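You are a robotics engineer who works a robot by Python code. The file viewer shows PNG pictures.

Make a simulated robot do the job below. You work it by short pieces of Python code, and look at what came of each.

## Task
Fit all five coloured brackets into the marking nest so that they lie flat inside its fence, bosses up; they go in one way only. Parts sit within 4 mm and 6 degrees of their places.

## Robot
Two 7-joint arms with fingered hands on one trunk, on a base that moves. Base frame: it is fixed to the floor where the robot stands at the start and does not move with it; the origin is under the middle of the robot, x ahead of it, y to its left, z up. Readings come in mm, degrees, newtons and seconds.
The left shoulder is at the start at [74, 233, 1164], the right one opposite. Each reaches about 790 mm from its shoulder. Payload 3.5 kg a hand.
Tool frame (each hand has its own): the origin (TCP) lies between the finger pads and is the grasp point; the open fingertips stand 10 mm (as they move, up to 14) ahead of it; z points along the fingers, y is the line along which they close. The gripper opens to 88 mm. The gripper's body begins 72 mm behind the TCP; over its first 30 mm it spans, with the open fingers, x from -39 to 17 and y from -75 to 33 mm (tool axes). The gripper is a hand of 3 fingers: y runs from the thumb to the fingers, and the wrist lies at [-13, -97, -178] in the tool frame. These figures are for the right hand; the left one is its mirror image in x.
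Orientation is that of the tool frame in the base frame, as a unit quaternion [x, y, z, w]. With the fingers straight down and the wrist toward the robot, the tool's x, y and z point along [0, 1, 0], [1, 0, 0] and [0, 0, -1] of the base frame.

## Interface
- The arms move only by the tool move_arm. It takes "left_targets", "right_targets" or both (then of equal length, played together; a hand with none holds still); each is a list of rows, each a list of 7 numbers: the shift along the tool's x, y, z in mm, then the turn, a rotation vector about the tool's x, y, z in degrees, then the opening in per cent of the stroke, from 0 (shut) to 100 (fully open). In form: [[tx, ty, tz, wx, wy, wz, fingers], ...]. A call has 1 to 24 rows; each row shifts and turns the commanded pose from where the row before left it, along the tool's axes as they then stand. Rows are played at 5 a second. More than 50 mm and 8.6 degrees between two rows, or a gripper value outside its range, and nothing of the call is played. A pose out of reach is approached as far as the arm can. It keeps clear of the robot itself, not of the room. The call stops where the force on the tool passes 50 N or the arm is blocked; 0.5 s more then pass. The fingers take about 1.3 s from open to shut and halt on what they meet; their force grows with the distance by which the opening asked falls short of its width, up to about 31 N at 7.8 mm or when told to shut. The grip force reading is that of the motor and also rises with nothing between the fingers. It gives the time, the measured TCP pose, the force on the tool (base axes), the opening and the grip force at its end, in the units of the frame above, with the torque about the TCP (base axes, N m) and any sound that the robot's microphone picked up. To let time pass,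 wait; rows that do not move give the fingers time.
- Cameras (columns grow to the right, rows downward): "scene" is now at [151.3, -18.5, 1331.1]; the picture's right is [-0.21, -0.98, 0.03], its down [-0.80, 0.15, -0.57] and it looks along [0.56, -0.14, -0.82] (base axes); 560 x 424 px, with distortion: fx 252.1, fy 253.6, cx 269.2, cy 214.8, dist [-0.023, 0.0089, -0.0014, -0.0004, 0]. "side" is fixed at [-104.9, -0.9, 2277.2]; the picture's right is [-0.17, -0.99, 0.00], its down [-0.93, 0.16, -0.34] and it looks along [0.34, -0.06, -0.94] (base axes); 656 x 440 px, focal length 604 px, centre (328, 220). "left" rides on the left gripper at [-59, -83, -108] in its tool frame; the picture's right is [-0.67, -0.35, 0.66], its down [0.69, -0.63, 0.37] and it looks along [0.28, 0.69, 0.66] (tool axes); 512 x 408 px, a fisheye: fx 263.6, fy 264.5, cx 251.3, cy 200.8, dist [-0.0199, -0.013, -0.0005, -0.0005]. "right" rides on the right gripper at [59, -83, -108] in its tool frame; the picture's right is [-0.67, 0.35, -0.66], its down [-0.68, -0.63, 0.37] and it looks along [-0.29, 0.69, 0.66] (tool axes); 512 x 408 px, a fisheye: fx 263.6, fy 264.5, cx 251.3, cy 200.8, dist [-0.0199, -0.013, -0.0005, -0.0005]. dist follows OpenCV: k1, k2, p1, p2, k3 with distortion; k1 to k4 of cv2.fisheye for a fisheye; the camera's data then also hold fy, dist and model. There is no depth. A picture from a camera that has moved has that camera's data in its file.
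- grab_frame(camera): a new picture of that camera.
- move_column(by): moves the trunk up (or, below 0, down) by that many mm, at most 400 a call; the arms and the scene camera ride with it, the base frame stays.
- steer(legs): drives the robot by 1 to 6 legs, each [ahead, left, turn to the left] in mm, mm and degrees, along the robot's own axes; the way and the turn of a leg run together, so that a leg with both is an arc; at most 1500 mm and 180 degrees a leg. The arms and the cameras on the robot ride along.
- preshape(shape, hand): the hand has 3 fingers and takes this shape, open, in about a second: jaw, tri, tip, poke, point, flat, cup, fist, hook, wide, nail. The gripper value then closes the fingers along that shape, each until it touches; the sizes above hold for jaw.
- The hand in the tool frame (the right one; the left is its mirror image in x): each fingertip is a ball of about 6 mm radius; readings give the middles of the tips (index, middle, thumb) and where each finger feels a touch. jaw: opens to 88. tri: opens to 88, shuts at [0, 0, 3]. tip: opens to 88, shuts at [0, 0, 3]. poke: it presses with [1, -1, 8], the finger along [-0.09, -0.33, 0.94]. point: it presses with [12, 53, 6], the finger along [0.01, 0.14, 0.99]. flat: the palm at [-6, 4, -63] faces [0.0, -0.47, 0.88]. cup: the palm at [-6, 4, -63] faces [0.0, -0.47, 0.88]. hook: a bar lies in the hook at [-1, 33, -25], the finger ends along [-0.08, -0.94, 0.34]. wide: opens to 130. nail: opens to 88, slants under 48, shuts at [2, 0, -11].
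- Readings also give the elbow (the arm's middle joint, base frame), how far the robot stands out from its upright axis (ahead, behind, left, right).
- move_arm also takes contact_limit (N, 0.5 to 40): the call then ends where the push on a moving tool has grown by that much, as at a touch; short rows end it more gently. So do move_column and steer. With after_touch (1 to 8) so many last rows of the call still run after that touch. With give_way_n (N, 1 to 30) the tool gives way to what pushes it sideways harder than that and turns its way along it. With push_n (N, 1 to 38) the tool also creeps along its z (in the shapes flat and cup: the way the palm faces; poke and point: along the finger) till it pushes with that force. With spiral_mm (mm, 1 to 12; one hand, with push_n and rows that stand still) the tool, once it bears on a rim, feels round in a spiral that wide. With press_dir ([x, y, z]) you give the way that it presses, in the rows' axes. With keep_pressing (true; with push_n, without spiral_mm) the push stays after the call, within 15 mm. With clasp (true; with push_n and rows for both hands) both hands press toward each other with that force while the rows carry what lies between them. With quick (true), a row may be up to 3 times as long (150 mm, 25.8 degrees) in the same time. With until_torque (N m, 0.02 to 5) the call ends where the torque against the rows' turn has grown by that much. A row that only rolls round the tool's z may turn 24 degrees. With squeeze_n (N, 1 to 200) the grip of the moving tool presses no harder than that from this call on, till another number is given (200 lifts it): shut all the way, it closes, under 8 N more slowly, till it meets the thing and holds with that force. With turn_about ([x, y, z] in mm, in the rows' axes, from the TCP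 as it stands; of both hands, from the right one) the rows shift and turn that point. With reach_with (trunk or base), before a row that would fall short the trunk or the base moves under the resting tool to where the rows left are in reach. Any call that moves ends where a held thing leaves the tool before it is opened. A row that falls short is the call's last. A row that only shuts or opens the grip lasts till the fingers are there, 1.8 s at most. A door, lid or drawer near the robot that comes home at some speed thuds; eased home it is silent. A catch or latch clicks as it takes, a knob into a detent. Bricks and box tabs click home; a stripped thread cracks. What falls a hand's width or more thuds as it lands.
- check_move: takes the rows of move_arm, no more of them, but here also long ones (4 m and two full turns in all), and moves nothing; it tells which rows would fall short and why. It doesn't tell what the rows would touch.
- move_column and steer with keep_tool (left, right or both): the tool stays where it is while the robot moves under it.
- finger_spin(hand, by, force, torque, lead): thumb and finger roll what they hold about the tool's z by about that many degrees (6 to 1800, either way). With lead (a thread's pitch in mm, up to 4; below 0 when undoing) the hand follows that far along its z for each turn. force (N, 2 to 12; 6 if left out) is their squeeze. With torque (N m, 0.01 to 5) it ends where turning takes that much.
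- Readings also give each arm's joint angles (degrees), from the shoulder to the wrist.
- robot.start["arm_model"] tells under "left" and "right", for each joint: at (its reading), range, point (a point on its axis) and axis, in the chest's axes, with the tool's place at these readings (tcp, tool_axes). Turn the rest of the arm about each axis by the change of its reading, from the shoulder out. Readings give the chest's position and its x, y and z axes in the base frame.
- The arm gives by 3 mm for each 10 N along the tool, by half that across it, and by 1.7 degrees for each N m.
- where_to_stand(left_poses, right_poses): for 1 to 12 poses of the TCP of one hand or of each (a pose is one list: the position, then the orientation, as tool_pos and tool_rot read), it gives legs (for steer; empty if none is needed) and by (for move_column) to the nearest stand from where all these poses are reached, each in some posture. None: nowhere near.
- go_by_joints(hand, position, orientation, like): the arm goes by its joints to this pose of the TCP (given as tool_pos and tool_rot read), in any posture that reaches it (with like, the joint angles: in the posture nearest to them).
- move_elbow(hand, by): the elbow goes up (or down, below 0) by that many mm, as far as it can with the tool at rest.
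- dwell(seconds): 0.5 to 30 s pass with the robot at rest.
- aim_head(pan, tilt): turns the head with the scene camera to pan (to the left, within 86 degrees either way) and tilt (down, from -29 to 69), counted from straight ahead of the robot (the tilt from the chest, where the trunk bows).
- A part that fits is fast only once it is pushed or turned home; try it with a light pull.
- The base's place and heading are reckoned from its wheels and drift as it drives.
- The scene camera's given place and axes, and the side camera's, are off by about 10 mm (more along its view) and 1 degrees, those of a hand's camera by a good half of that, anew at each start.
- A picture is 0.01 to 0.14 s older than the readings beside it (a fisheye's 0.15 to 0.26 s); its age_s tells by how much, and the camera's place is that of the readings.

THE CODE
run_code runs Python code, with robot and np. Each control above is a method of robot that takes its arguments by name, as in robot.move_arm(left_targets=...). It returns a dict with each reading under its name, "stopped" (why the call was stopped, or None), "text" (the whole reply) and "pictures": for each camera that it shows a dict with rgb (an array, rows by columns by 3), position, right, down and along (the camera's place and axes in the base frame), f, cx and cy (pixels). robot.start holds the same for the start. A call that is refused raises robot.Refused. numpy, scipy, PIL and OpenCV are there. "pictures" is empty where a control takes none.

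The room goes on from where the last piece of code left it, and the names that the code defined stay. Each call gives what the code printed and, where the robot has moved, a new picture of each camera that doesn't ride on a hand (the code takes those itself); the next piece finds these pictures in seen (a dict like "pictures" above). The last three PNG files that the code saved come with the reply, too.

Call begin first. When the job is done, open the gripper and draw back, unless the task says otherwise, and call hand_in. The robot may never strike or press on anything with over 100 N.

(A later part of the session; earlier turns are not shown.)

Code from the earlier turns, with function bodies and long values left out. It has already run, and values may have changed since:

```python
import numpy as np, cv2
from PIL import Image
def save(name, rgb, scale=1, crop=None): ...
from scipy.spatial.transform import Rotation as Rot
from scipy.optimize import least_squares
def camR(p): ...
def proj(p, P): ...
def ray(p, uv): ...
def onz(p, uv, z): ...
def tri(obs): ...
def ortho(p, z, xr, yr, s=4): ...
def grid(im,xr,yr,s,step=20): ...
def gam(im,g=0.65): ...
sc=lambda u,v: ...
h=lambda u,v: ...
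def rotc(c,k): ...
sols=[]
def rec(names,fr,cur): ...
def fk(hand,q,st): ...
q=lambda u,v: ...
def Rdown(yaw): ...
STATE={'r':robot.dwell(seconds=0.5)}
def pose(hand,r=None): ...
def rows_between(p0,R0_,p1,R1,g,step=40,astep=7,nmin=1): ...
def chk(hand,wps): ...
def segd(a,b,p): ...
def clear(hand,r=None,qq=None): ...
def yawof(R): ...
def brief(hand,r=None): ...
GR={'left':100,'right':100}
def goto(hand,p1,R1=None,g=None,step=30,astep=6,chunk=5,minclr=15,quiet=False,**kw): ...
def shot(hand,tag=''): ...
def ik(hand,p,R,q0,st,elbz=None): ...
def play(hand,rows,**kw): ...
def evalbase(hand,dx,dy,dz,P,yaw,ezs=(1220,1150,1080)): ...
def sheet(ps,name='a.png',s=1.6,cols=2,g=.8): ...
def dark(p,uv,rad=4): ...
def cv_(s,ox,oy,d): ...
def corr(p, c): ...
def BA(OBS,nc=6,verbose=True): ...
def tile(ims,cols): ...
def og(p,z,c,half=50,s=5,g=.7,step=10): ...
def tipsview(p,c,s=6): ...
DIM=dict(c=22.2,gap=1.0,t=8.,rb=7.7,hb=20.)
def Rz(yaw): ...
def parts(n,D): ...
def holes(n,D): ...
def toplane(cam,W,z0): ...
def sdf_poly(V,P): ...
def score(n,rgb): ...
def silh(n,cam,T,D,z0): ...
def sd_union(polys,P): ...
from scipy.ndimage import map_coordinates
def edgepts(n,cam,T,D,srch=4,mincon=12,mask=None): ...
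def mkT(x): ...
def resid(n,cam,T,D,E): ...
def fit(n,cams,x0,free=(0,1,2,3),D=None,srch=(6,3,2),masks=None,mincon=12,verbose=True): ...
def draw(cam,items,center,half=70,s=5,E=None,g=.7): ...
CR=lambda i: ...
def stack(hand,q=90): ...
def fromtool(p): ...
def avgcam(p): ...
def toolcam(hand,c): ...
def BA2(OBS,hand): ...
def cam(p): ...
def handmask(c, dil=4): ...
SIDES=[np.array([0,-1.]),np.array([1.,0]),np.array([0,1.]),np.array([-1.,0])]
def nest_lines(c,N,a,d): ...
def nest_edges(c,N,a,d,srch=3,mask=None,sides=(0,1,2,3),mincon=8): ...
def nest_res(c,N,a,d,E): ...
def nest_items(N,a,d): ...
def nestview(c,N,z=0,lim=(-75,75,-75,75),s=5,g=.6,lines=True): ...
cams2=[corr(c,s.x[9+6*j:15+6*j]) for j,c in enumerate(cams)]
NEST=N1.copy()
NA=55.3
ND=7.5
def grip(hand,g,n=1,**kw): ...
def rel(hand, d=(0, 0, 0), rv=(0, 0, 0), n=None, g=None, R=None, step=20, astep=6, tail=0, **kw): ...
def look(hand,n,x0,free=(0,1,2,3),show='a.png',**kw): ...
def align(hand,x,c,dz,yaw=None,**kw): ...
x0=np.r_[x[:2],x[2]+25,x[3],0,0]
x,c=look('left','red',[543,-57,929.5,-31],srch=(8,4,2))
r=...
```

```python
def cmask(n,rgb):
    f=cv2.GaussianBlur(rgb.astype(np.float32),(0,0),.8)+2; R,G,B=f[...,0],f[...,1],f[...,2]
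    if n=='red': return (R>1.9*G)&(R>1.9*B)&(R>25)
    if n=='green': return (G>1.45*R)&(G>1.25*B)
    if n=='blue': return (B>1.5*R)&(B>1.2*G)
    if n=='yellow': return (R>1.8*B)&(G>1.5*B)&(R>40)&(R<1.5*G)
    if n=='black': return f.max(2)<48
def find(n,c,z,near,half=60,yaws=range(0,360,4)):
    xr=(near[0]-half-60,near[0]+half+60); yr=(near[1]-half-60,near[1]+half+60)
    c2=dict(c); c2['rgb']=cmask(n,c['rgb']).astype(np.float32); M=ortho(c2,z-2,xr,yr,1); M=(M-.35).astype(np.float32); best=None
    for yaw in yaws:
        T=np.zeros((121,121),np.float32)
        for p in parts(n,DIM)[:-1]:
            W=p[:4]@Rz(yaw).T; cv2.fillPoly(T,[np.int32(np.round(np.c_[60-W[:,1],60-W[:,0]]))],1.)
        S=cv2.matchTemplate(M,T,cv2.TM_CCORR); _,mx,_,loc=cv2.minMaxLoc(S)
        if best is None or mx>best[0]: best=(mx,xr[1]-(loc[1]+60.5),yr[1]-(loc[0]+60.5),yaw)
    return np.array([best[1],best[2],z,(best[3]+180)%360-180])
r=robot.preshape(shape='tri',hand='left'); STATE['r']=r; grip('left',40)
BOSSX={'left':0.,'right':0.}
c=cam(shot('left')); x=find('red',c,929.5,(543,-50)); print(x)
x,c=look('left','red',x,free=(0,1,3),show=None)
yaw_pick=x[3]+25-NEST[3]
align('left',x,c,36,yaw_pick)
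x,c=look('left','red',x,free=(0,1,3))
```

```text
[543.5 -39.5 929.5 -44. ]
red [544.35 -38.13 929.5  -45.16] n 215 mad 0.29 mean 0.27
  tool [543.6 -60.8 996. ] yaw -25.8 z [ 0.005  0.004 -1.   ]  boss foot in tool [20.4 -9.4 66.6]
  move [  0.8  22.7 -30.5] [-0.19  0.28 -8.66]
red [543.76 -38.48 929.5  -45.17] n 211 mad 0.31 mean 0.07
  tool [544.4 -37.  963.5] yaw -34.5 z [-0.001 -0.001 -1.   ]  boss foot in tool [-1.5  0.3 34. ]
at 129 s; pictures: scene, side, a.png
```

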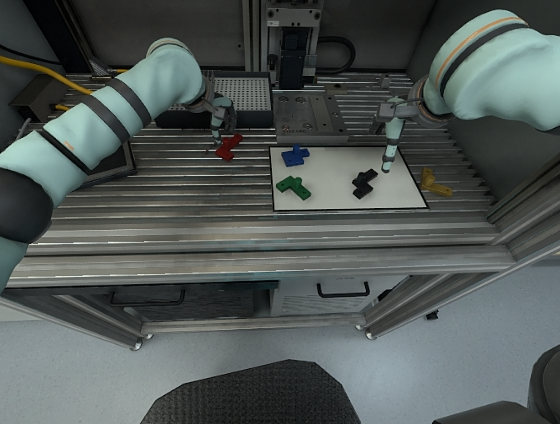

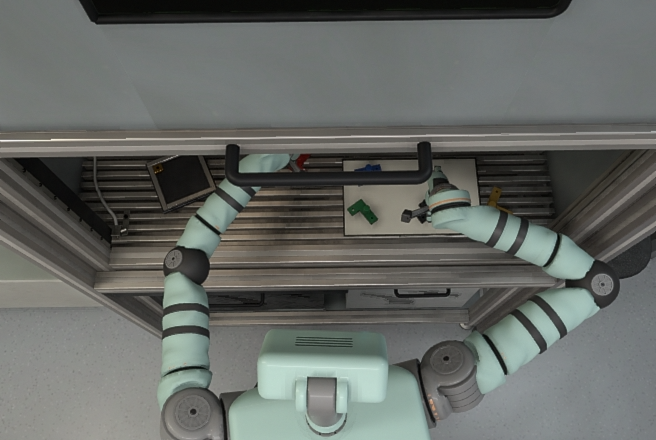

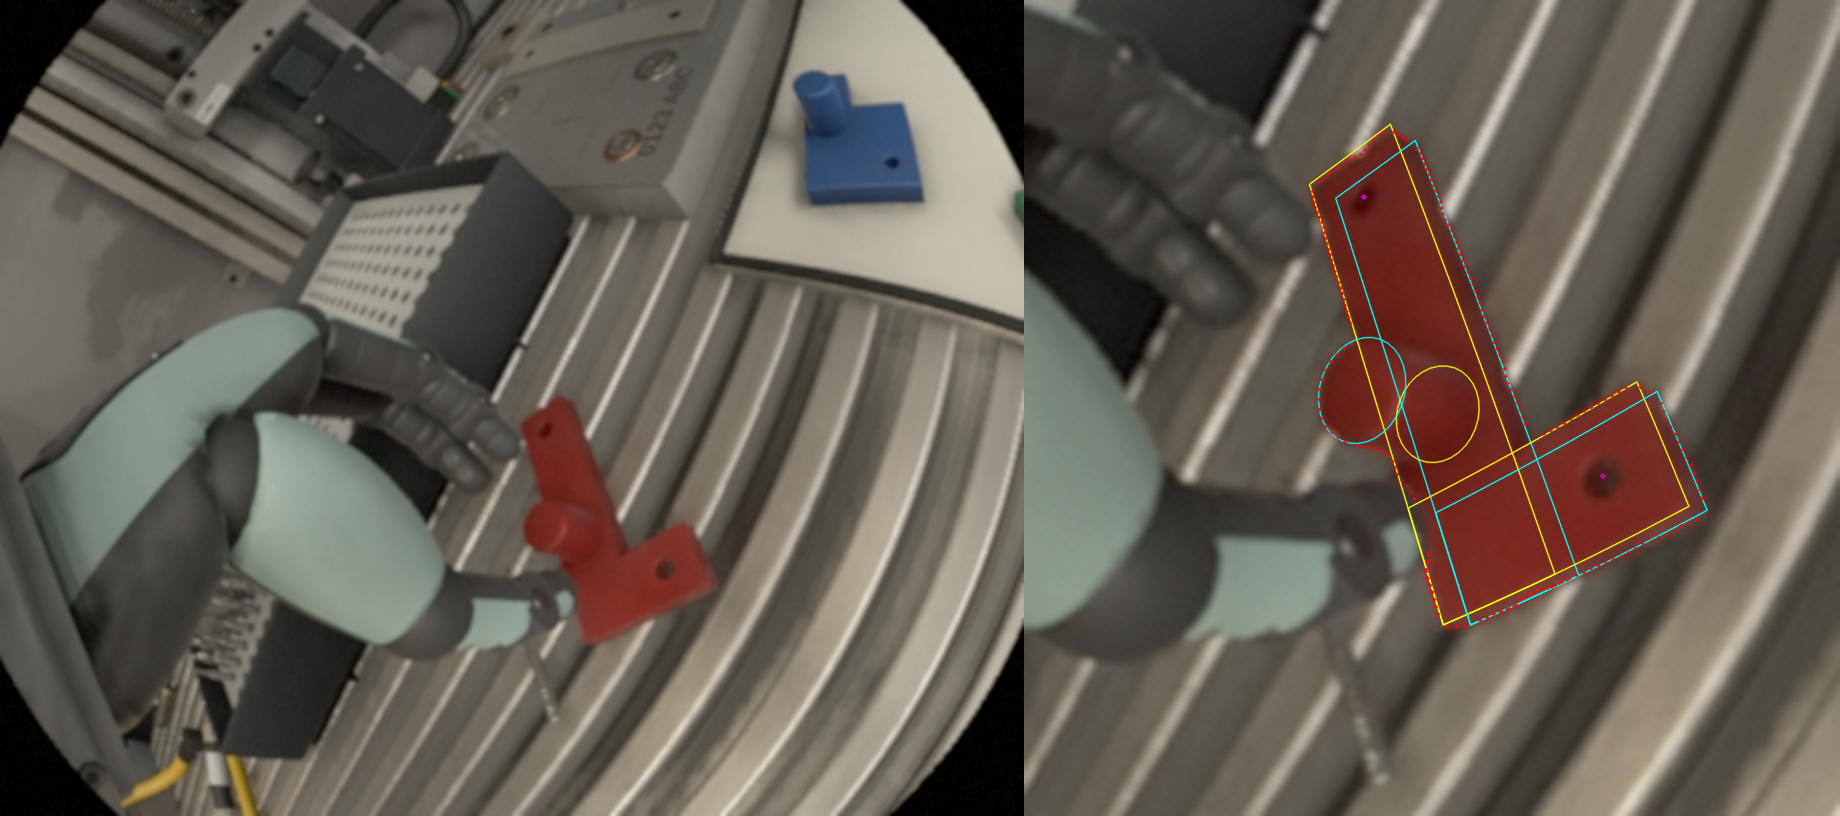

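```python
def fing(hand):
    r=STATE['r']; print('  ',r['clock'],'w',r[hand+'_gripper_width'],'gf',r[hand+'_finger_force'],r[hand+'_fingertips'],r.get(hand+'_touch'))
align('left',x,c,13,contact_limit=3); 
x,c=look('left','red',x,show=None)
b=c['tR'].T@(x[:3]-c['tp'])
if np.hypot(b[0],b[1])>.6 or abs(b[2]-13)>1:
    play('left',[[b[0],b[1],b[2]-13,0,0,0,GR['left']]]); x,c=look('left','red',x,show=None)
grip('left',26,squeeze_n=6); fing('left')
grip('left',12,squeeze_n=6); fing('left')
x,c=look('left','red',x,show=None); fing('left')
STATE['r']=robot.dwell(seconds=3); fing('left')
x,c=look('left','red',np.r_[x[:4],0,0],free=range(6))
```

```text
move [ -0.6  -1.5 -21. ] [ 0.07 -0.05 -0.  ]
red [542.54 -38.62 930.68 -45.13] n 177 mad 0.23 mean 0.07
  tool [542.9 -39.4 943.4] yaw -34.5 z [-0.    -0.001 -1.   ]  boss foot in tool [ 0.4 -0.8 12.7]
red [542.59 -38.59 930.61 -45.11] n 176 mad 0.22 mean 0.09
  tool [542.7 -39.1 943.6] yaw -34.5 z [-0.    -0.001 -1.   ]  boss foot in tool [ 0.3 -0.4 13. ]
   133.2 w 23.8 gf 0.2 [[-7.7, 19.6, 3.1], [7.1, 15.8, 2.0], [0.1, -15.5, 2.5]] None
   134.3 w 14.1 gf 5.8 [[-7.3, 11.5, 3.6], [6.8, 12.5, 3.6], [0.7, -11.5, 2.6]] [[-3.9, 8.0, 3.3], [5.7, 8.2, 3.3], [-0.5, -5.2, 2.3]]
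red [543.15 -39.43 930.84 -44.67] n 185 mad 0.26 mean 0.10
  tool [542.5 -39.  943.9] yaw -34.5 z [-0.    -0.001 -1.   ]  boss foot in tool [ 0.   0.8 13.1]
   134.8 w 12.0 gf 5.8 [[-6.8, 10.3, 2.7], [6.8, 12.5, 3.6], [0.7, -11.5, 2.6]] [[-3.8, 7.4, 3.2], [4.8, 8.7, 3.6], [-0.9, -6.4, 2.7]]
   137.8 w 11.8 gf 5.1 [[-6.8, 10.3, 2.7], [8.3, 11.5, 3.2], [0.7, -11.5, 2.6]] [[-4.1, 7.1, 2.9], [4.7, 8.5, 3.2], [-0.3, -6.9, 1.6]]
red [ 5.4300e+02 -3.8940e+01  9.3087e+02 -4.3360e+01  9.9000e-01  5.8000e-01] n 183 mad 0.21 mean 0.09
  tool [542.6 -39.  944. ] yaw -34.5 z [-0.    -0.001 -1.   ]  boss foot in tool [ 0.3  0.3 13.2]
at 138 s; pictures: scene, side, a.png
```

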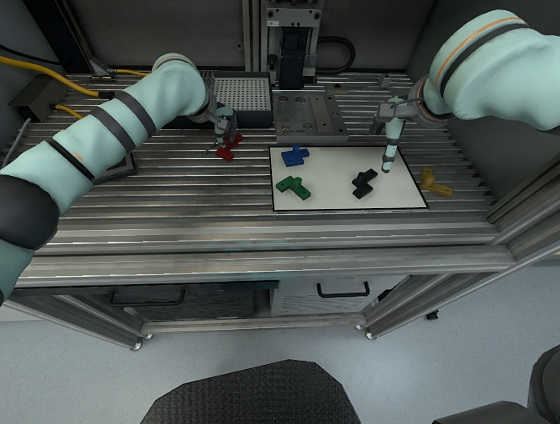

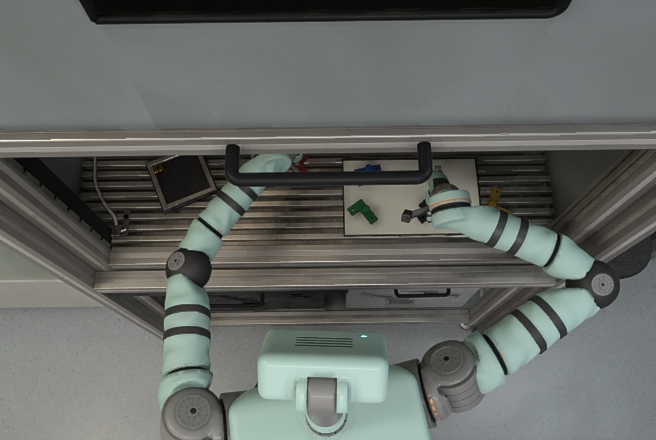

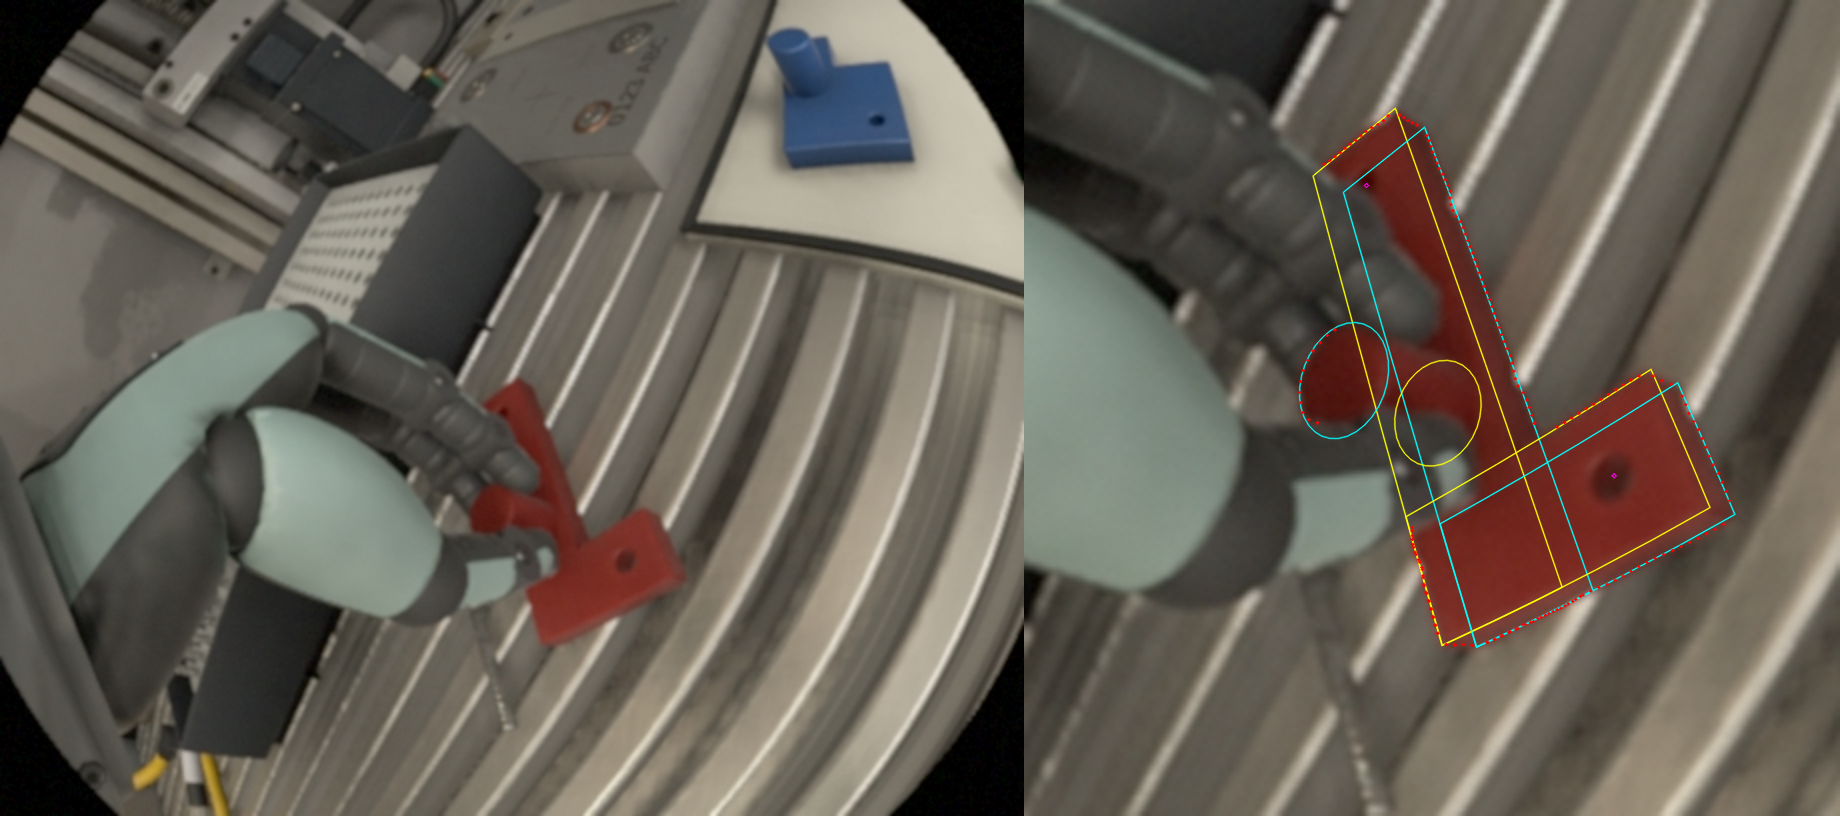

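```python
def inhand(x,c):
    R,t=mkT(x); return c['tR'].T@R, c['tR'].T@(t-c['tp'])
def fromhand(H,c):
    R=c['tR']@H[0]; t=c['tR']@H[1]+c['tp']
    yaw=np.degrees(np.arctan2(R[1,1],R[0,1]))
    for i in range(3):
        rv=np.degrees(Rot.from_matrix(R@Rz(yaw).T).as_rotvec()); yaw+=rv[2]
    return np.r_[t,yaw,rv[:2]]
def held(hand,n,H,show=None,free=range(6),srch=(4,2,2),**kw):
    p=shot(hand,n+' held'); c=cam(p)
    x,Es=fit(n,[c],fromhand(H,c),free=free,masks=[handmask(c)] if n!='green' else None,srch=srch,verbose=False,**kw)
    H2=inhand(x,c)
    print(n,'t',STATE['r']['clock'],'x',np.round(x,1).tolist(),'in tool',np.round(H2[1],2),'dyaw %.2f'%(x[3]-yawof(c['tR'])),'up',np.round(np.degrees(H2[0][:2,2]),1),'n',len(Es[0][0]))
    if show: Image.fromarray(np.hstack([cv2.resize(gam(p['rgb']),None,fx=2,fy=2),draw(c,[(n,mkT(x))],x[:3],102,4,Es[0][0])])).save(show)
    return x,c,H2
np.set_printoptions(suppress=True)
H=inhand(x,c)
rel('left',(0,0,6),n=3); fing('left')
for i in range(3):
    x,c,H=held('left','red',H,'a.png'); fing('left'); STATE['r']=robot.dwell(seconds=3)
```

```text
139.4 w 11.4 gf 1.8 [[-8.3, 10.7, 2.7], [8.2, 12.0, 2.7], [-0.3, -12.1, 2.4]] [[-4.6, 7.1, 2.9], [4.7, 7.4, 3.1], [-0.2, -6.9, 2.2]]
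red t 139.9 x [543.5, -38.2, 934.8, -44.6, 3.3, -1.0] in tool [ 0.92  0.23 13.59] dyaw -10.19 up [-3.3  1. ] n 184
   139.9 w 10.9 gf 3.5 [[-6.8, 10.9, 4.3], [8.2, 12.0, 2.7], [-0.8, -11.5, 2.1]] [[-4.2, 6.8, 2.7], [5.3, 7.8, 3.7], [0.0, -7.3, 3.2]]
red t 143.5 x [543.1, -37.8, 934.9, -44.6, 5.7, -1.2] in tool [ 1.   -0.23 13.34] dyaw -10.18 up [-5.4  2.2] n 184
   143.5 w 11.4 gf 3.4 [[-6.8, 10.9, 4.3], [8.2, 12.0, 2.7], [-0.3, -12.0, 1.9]] [[-3.3, 6.9, 2.1], [4.6, 7.9, 3.9], [-0.6, -7.0, 2.9]]
red t 147.0 x [543.1, -37.9, 934.9, -44.7, 5.6, -1.1] in tool [ 0.98 -0.22 13.34] dyaw -10.24 up [-5.3  2.3] n 183
   147.0 w 11.4 gf 2.8 [[-6.8, 10.9, 4.3], [8.2, 12.0, 2.7], [-0.3, -12.0, 1.9]] [[-4.8, 6.9, 3.0], [5.0, 7.9, 4.2], [0.2, -6.5, 3.0]]
at 150 s; pictures: scene, side, a.png
```

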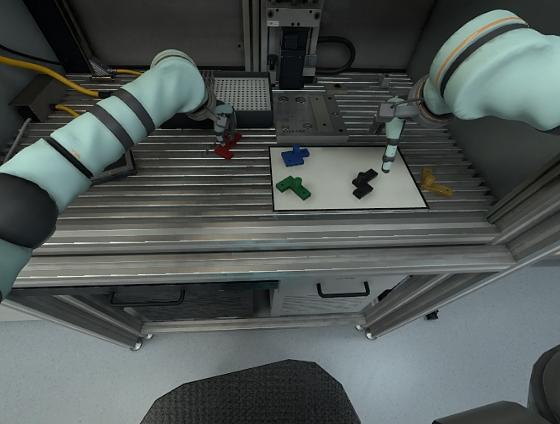

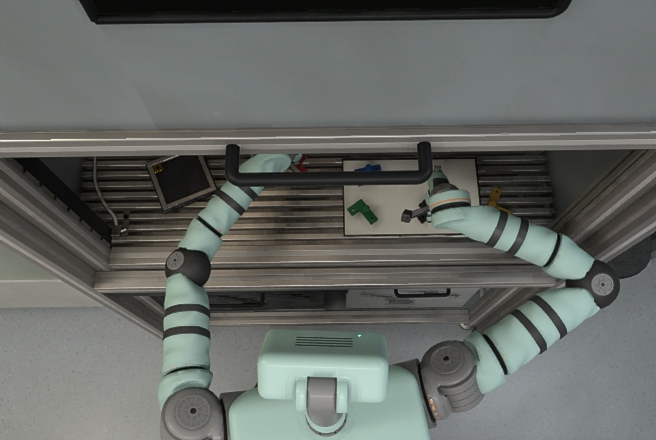

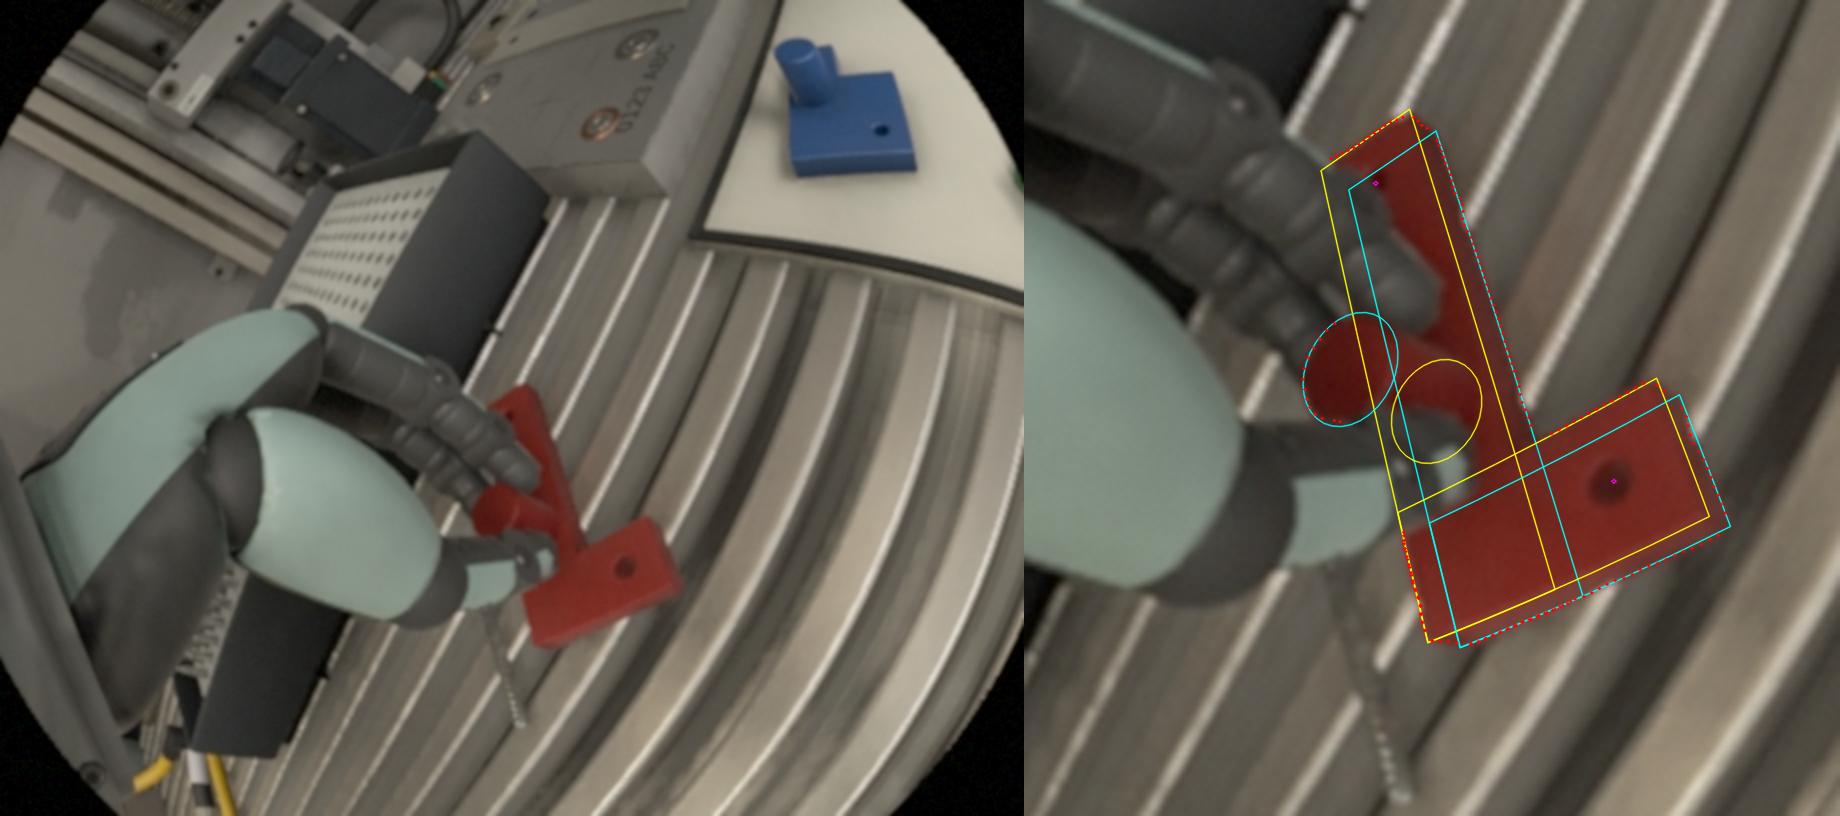

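```python
rel('left',(0,0,-7),n=7,contact_limit=3); brief('left')
x,c,H=held('left','red',H)
grip('left',8,squeeze_n=12); fing('left')
x,c,H=held('left','red',H); fing('left')
STATE['r']=robot.dwell(seconds=2)
x,c,H=held('left','red',H); fing('left')
rel('left',(0,0,8),n=3); fing('left')
for i in range(3):
    x,c,H=held('left','red',H,'a.png'); fing('left'); 
    if i<2: STATE['r']=robot.dwell(seconds=2)
```

```text
left t 151.9 p [543.5 -38.1 944.4] yaw -34.5 z [ 0.  0. -1.] F [0.5, 0.0, 2.6] w 9.5 gf 2.9 elb [261.3, 227.1, 1096.7] clr 194 stop None
red t 152.4 x [544.3, -38.5, 931.3, -43.6, 0.9, 0.5] in tool [-0.07  0.44 12.99] dyaw -9.10 up [-0.5  1. ] n 181
   152.9 w 11.1 gf 12.4 [[-7.9, 9.6, 3.5], [7.0, 10.8, 2.6], [0.3, -9.9, 1.5]] [[-5.4, 6.9, 2.8], [5.5, 7.6, 2.9], [0.8, -6.3, 2.9]]
red t 153.4 x [543.5, -39.0, 931.6, -43.0, 0.7, 0.8] in tool [-0.62  0.59 11.81] dyaw -8.47 up [-0.2  1.1] n 184
   153.4 w 11.5 gf 11.4 [[-7.9, 9.6, 3.5], [7.0, 10.8, 2.6], [0.3, -9.9, 1.5]] [[-5.5, 7.2, 2.4], [4.4, 8.6, 3.8], [0.4, -5.9, 1.8]]
red t 155.9 x [543.6, -39.0, 931.5, -42.9, 0.4, 0.9] in tool [-0.6   0.61 11.87] dyaw -8.44 up [0.2 1.1] n 184
   155.9 w 11.5 gf 12.1 [[-7.9, 9.6, 3.5], [7.0, 10.8, 2.6], [0.3, -9.9, 1.5]] [[-4.9, 6.8, 3.3], [5.7, 7.4, 4.2], [-0.4, -5.8, 2.3]]
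   157.0 w 11.5 gf 12.2 [[-7.1, 10.6, 3.1], [7.0, 10.8, 2.6], [0.3, -9.9, 1.5]] [[-4.9, 7.5, 3.4], [4.8, 7.9, 2.5], [-0.3, -5.9, 2.6]]
red t 157.5 x [543.2, -39.7, 939.7, -42.9, -0.1, 2.7] in tool [-0.8   0.15 11.59] dyaw -8.41 up [1.6 2.2] n 181
   157.5 w 11.5 gf 12.3 [[-7.1, 10.6, 3.1], [7.0, 10.8, 2.6], [0.3, -9.9, 1.5]] [[-5.2, 8.5, 2.7], [4.8, 8.2, 2.8], [0.5, -5.7, 1.8]]
red t 160.0 x [543.6, -39.1, 939.6, -41.5, 0.1, 2.5] in tool [-0.12  0.17 11.68] dyaw -6.99 up [1.3 2.2] n 181
   160.0 w 11.4 gf 11.7 [[-6.9, 10.3, 2.8], [7.8, 11.1, 3.1], [0.3, -9.9, 1.5]] [[-3.6, 8.1, 3.6], [5.7, 9.0, 2.6], [0.1, -5.8, 2.3]]
red t 162.5 x [543.7, -39.0, 939.6, -43.4, 0.3, 2.6] in tool [ 0.09  0.14 11.62] dyaw -8.89 up [1.2 2.3] n 181
   162.5 w 11.1 gf 12.1 [[-6.9, 10.3, 2.8], [7.8, 11.1, 3.1], [1.2, -9.6, 1.7]] [[-4.0, 6.8, 2.4], [6.3, 8.4, 3.1], [1.6, -5.0, 1.9]]
at 162 s; pictures: scene, side, a.png
```

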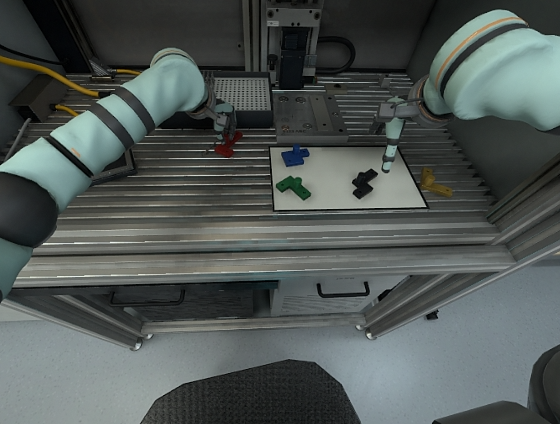

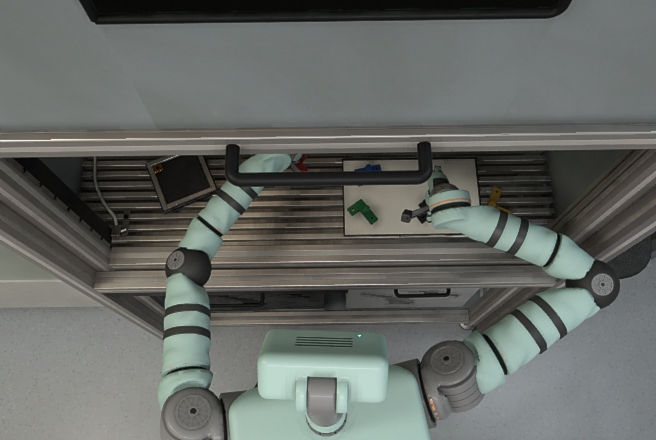

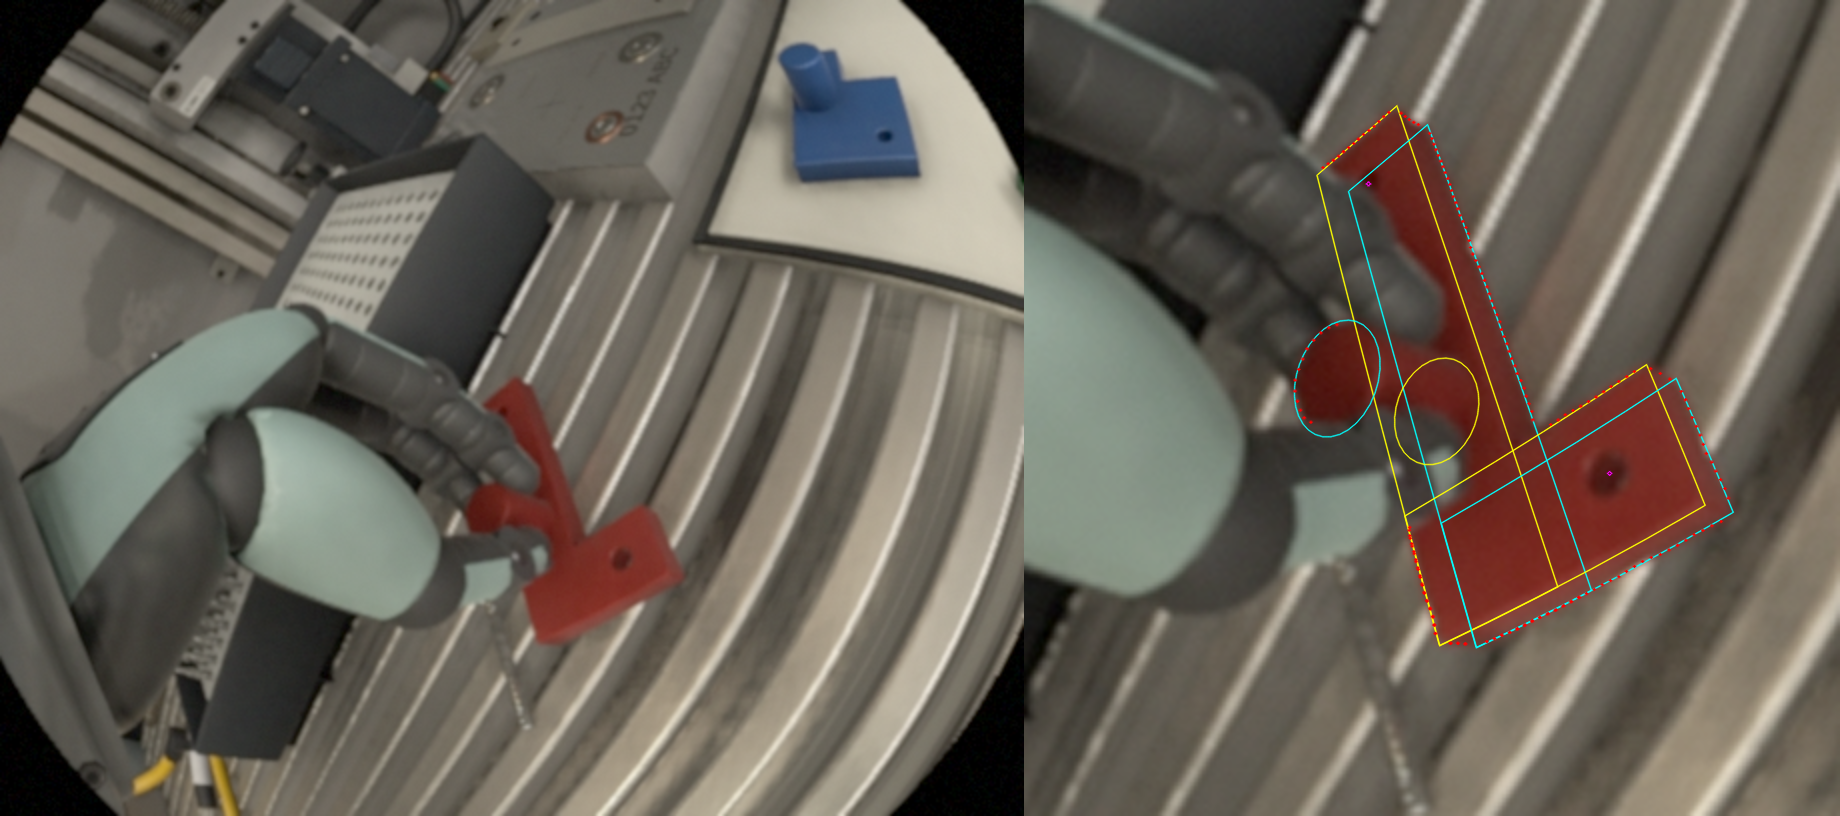

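```python
SOL={n:(v[0],v[1]) for n,v in sols[0].items()}
def slot(n,N=None,off=(0,0),dz=0):
    N=NEST if N is None else N; k,b=SOL[n]; R,t=mkT(N)
    return np.r_[R@np.array([(b[0]-2)*22+off[0],(b[1]-2)*22+off[1],dz])+t, N[3]+90*k]
def toolfor(xp,H):
    R,t=mkT(xp); Rt=R@H[0].T
    return t-Rt@H[1],Rt
rel('left',(0,0,35),n=3); fing('left')
Pt,Rt=toolfor(slot('red',off=(4,0),dz=20),H); print(Pt,yawof(Rt))
goto('left',(505,100,985),0,step=25,astep=5,chunk=12); fing('left')
goto('left',(Pt[0],Pt[1],985),Rt,step=25,astep=5,chunk=12); fing('left')
goto('left',Pt,Rt,step=10); 
x,c,H=held('left','red',H); fing('left')
Image.fromarray(draw(c,[('red',mkT(x))]+nest_items(NEST,NA,ND),mkT(NEST)[0]@[0,-10,0]+NEST[:3],200,3)).save('a.png')
```

```text
163.5 w 11.1 gf 12.1 [[-6.9, 10.3, 2.8], [7.8, 11.1, 3.1], [1.2, -9.6, 1.7]] [[-4.0, 6.7, 2.8], [5.4, 8.4, 2.6], [1.7, -5.4, 1.8]]
[514.33421354 282.13025453 973.30151616] 23.14614157593246
left t 165.5 p [504.6  99.5 984.4] yaw 0.0 z [ 0.003 -0.003 -1.   ] F [0.0, 0.5, 0.4] w 11.1 gf 11.9 elb [242.0, 345.6, 1114.3] clr 104 stop None
   165.5 w 11.1 gf 11.9 [[-6.9, 10.3, 2.8], [7.8, 11.1, 3.1], [1.2, -9.6, 1.7]] [[-4.3, 8.3, 3.4], [5.5, 8.2, 3.0], [1.1, -5.8, 2.2]]
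left t 168.3 p [514.5 282.2 985. ] yaw 23.2 z [ 0.026  0.036 -0.999] F [0.1, -0.5, -0.6] w 11.1 gf 12.7 elb [194.9, 429.4, 1125.9] clr 53 stop None
   168.3 w 11.1 gf 12.7 [[-6.9, 10.3, 2.8], [7.8, 11.1, 3.1], [1.2, -9.6, 1.7]] [[-4.7, 8.2, 3.1], [5.8, 8.0, 3.0], [0.6, -5.0, 2.2]]
left t 169.1 p [514.7 281.  973.7] yaw 23.2 z [ 0.026  0.036 -0.999] F [-0.2, -0.6, -0.4] w 11.1 gf 12.3 elb [191.6, 427.6, 1118.5] clr 53 stop None
red t 169.6 x [514.8, 280.7, 962.1, 13.2, 0.3, 0.5] in tool [-1.16 -0.95 11.31] dyaw -9.95 up [0.9 2.5] n 174
   169.6 w 11.1 gf 11.8 [[-6.9, 10.3, 2.8], [6.9, 11.4, 2.1], [0.1, -10.5, 1.8]] [[-5.1, 7.0, 2.4], [4.1, 8.1, 4.5], [-0.2, -7.2, 2.1]]
at 170 s; pictures: scene, side, a.png
```

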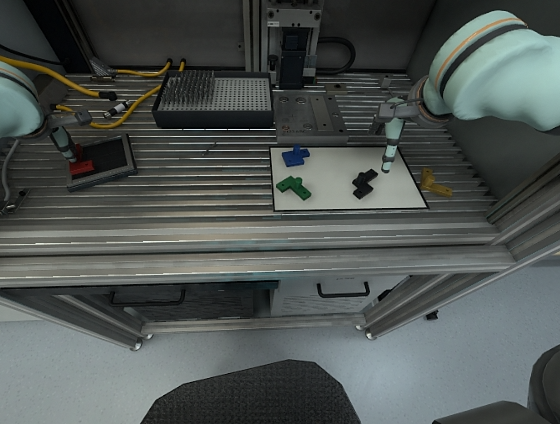

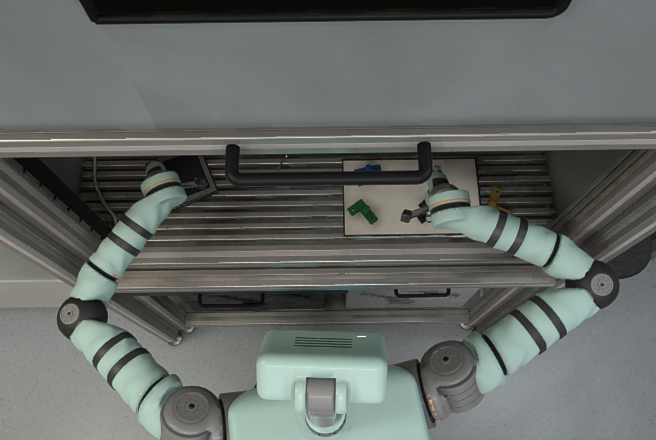

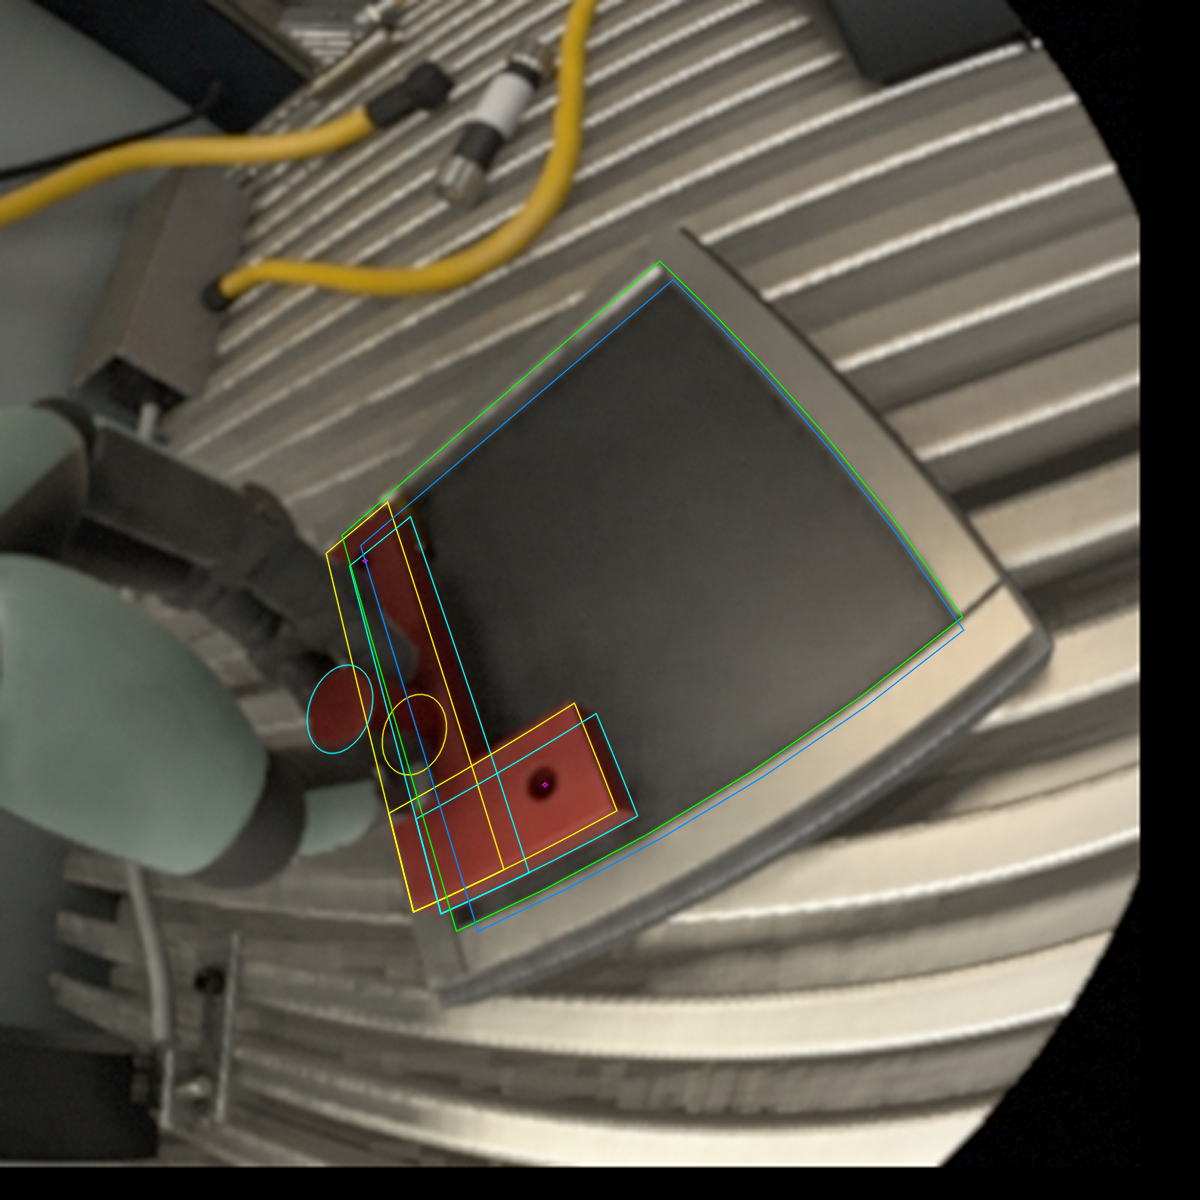

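```python
FE=[[0,55.3,'up'],[1,55.3,'up'],[3,55.3,'up'],[0,65.5,'dn'],[1,65.4,'dn'],[2,55.3,'ridge']]
def fence_edges(c,N,srch=3,mask=None):
    R,t=mkT(N); S=cv2.GaussianBlur((c['rgb'].astype(np.float32)).mean(2),(0,0),.6); ss=np.arange(-srch-2,srch+2.01,.25); E=[]
    for fi,(si,a,kind) in enumerate(FE):
        nrm=SIDES[si]; tg=np.array([-nrm[1],nrm[0]]); s=np.arange(-52,52,1.5); P=a*nrm+s[:,None]*tg
        P=P[~((P[:,0]<-25)&(P[:,1]>25))]
        w=lambda P:np.c_[P,np.zeros(len(P))]@R.T+t
        uv=proj(c,w(P)); T_=proj(c,w(P+tg))-uv; T_/=np.linalg.norm(T_,axis=1)[:,None]+1e-9; nn=np.c_[T_[:,1],-T_[:,0]]
        un=proj(c,w(P+nrm))-uv; k=(un*nn).sum(1); nn*=np.sign(k)[:,None]; k=np.abs(k)
        for u,m,kk in zip(uv,nn,k):
            if not(8<u[0]<504 and 8<u[1]<400) or np.hypot(u[0]-c['cx'],u[1]-c['cy'])>258: continue
            if mask is not None and mask[int(u[1]),int(u[0])]: continue
            xy=u+ss[:,None]*m; v=map_coordinates(S,[xy[:,1],xy[:,0]],order=3,mode='nearest',prefilter=False)
            if kind=='up': g=v[8:]-v[:-8]
            elif kind=='dn': g=v[:-8]-v[8:]
            else:
                vv=v[4:-4]; g=vv-max(v[0],v[-1])
            sc_=ss[4:-4]; j=np.argmax(g)
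            if g[j]<5 or j<2 or j>len(g)-3: continue
            ww=np.clip(g-.6*g[j],0,None)*(np.abs(sc_-sc_[j])<2)
            E.append((fi,*(u+m*(ww*sc_).sum()/ww.sum()),kk))
    return np.array(E,float).reshape(-1,4)
def fence_res(c,N,E):
    R,t=mkT(N); D=ray(c,E[:,1:3])@R; cl=R.T@(c['position']-t)
    P=cl+D*((0-cl[2])/D[:,2])[:,None]; fi=E[:,0].astype(int)
    return ((P[:,:2]*np.array([SIDES[f[0]] for f in FE])[fi]).sum(1)-np.array([f[1] for f in FE])[fi])*E[:,3]
for c2 in cams2:
    E=fence_edges(c2,NEST,3,handmask(c2,14)); r_=fence_res(c2,NEST,E)/E[:,3]
    print([(int((E[:,0]==i).sum()),round(float(np.median(r_[E[:,0]==i])),2) if (E[:,0]==i).any() else None) for i in range(6)])
def piecemask(c,items,dil=5):
    m=np.zeros(c['rgb'].shape[:2],np.uint8)
    for n,(R,t) in items:
        for p in parts(n,DIM):
            uv=proj(c,p@R.T+t); cv2.fillConvexPoly(m,cv2.convexHull(np.int32(uv)),1)
    return cv2.dilate(m,np.ones((2*dil+1,2*dil+1),np.uint8))>0
def fingermask(c):
    m=np.zeros(c['rgb'].shape[:2],np.uint8)
    cv2.fillPoly(m,[np.int32([[0,150],[160,145],[225,175],[280,230],[295,300],[280,310],[200,325],[0,408]])],1)
    return m>0
def fitnest(c,mask,N0=None,verbose=True):
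    N0=NEST if N0 is None else N0; N=N0.copy()
    for sr in (4,2):
        E=fence_edges(c,N,sr,mask)
        s=least_squares(lambda v:np.r_[fence_res(c,v,E)*.3,(v-N0)/[.8,.8,.8,.15]*.15],N,loss='soft_l1',f_scale=.12); N=s.x
    r_=fence_res(c,N,E)/E[:,3]
    if verbose: print('  nest d',np.round(N-N0,2),[(int((E[:,0]==i).sum()),round(float(np.median(r_[E[:,0]==i])),2) if (E[:,0]==i).any() else None) for i in range(6)])
    return N,E
Nn,E=fitnest(c,handmask(c,8)|fingermask(c)|piecemask(c,[('red',mkT(x))]))
def relnest(n,x,N):
    R,t=mkT(N); k,b=SOL[n]; d=R.T@(x[:3]-t)-[(b[0]-2)*22,(b[1]-2)*22,0]
    return np.r_[d,(x[3]-N[3]-90*k+180)%360-180]
print(relnest('red',x,Nn))
```

```text
[(70, 0.67), (70, -0.52), (52, 0.11), (68, 0.15), (70, -0.48), (52, -0.26)]
[(57, 0.62), (70, -0.15), (34, -0.48), (59, -0.12), (70, -0.29), (52, -0.08)]
[(54, 0.55), (70, 0.1), (48, -1.39), (39, -0.37), (70, -0.13), (52, 0.64)]
[(70, 0.66), (70, 0.07), (52, -0.42), (70, 0.4), (70, 0.22), (52, 0.24)]
  nest d [ 0.08  0.77 -0.9   0.18] [(64, 0.47), (70, -0.06), (0, None), (70, -0.22), (70, 0.02), (52, 0.09)]
[ 6.55328386 -0.55510174 21.32813536 -1.21457084]
at 170 s; pictures: none, as the robot has not moved
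```

```python
NEST[:3]+=mkT(NEST)[0]@np.array([0,-.25,0])
FE=[[0,55.65,'up'],[1,55.15,'up'],[3,55.4,'up'],[0,65.2,'dn'],[1,65.3,'dn'],[2,55.65,'ridge']]
PLACED={}
def survey(n,H,show='a.png',**kw):
    x,c,H=held('left',n,H,**kw)
    items=[(n,mkT(x))]
    N,E=fitnest(c,handmask(c,8)|fingermask(c)|piecemask(c,items)|piecemask(c,[(m,mkT(slot(m))) for m in PLACED],-0+0)*False)
    d=relnest(n,x,N); print('  rel to slot',np.round(d,2),'tilt',np.round(x[4:],1),'F',STATE['r'].get('left_mean force'),'w',STATE['r']['left_gripper_width'],STATE['r']['left_finger_force'])
    if show: Image.fromarray(draw(c,items+nest_items(N,55.4,ND)[:1],N[:3],170,3.5,E[:,1:3])).save(show)
    return x,c,H,N
def servo(n,x,c,H,N,off,dz,level=True,**kw):
    xp=slot(n,N,off,dz)
    if not level: xp=np.r_[xp,x[4:6]]
    Pt,Rt=toolfor(xp,H); rv=np.degrees(Rot.from_matrix(Rt@c['tR'].T).as_rotvec())
    print('  move',np.round(Pt-c['tp'],2),np.round(rv,2))
    return rel('left',Pt-c['tp'],rv,R=c['tR'],**kw)
Nn,E=fitnest(c,handmask(c,8)|fingermask(c)|piecemask(c,[('red',mkT(x))]))
servo('red',x,c,H,Nn,(2,0),12,n=2)
x,c,H,N=survey('red',H)
```

```text
nest d [ 0.29  0.67 -1.04  0.08] [(69, 0.0), (70, -0.08), (0, None), (70, -0.04), (70, -0.01), (52, 0.02)]
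Traceback (most recent call last):
  File "code37", line 19, in <module>
    servo('red',x,c,H,Nn,(2,0),12,n=2)
    ~~~~~^^^^^^^^^^^^^^^^^^^^^^^^^^^^^
TypeError: servo() got multiple values for argument 'n'
at 170 s; pictures: none, as the robot has not moved
```

```python
def servo(nm,x,c,H,N,off,dz,level=True,**kw):
    xp=slot(nm,N,off,dz)
    if not level: xp=np.r_[xp,x[4:6]]
    Pt,Rt=toolfor(xp,H); rv=np.degrees(Rot.from_matrix(Rt@c['tR'].T).as_rotvec())
    print('  move',np.round(Pt-c['tp'],2),np.round(rv,2))
    return rel('left',Pt-c['tp'],rv,R=c['tR'],**kw)
servo('red',x,c,H,Nn,(2,0),12,n=2)
x,c,H,N=survey('red',H)
```

```text
move [-0.68  4.5  -9.48] [-0.32 -0.46  1.11]
red t 171.0 x [514.3, 285.5, 952.8, 14.0, -0.3, -0.7] in tool [-1.12 -0.87 11.23] dyaw -10.09 up [1.1 2.2] n 168
  nest d [ 0.04  1.28 -1.28  0.1 ] [(41, 0.14), (70, 0.08), (0, None), (70, -0.05), (70, -0.04), (38, 0.06)]
  rel to slot [ 2.37  0.22 12.39 -0.34] tilt [-0.3 -0.7] F [0.26, -0.04, -1.17] w 11.1 11.8
at 171 s; pictures: scene, side, a.png
```

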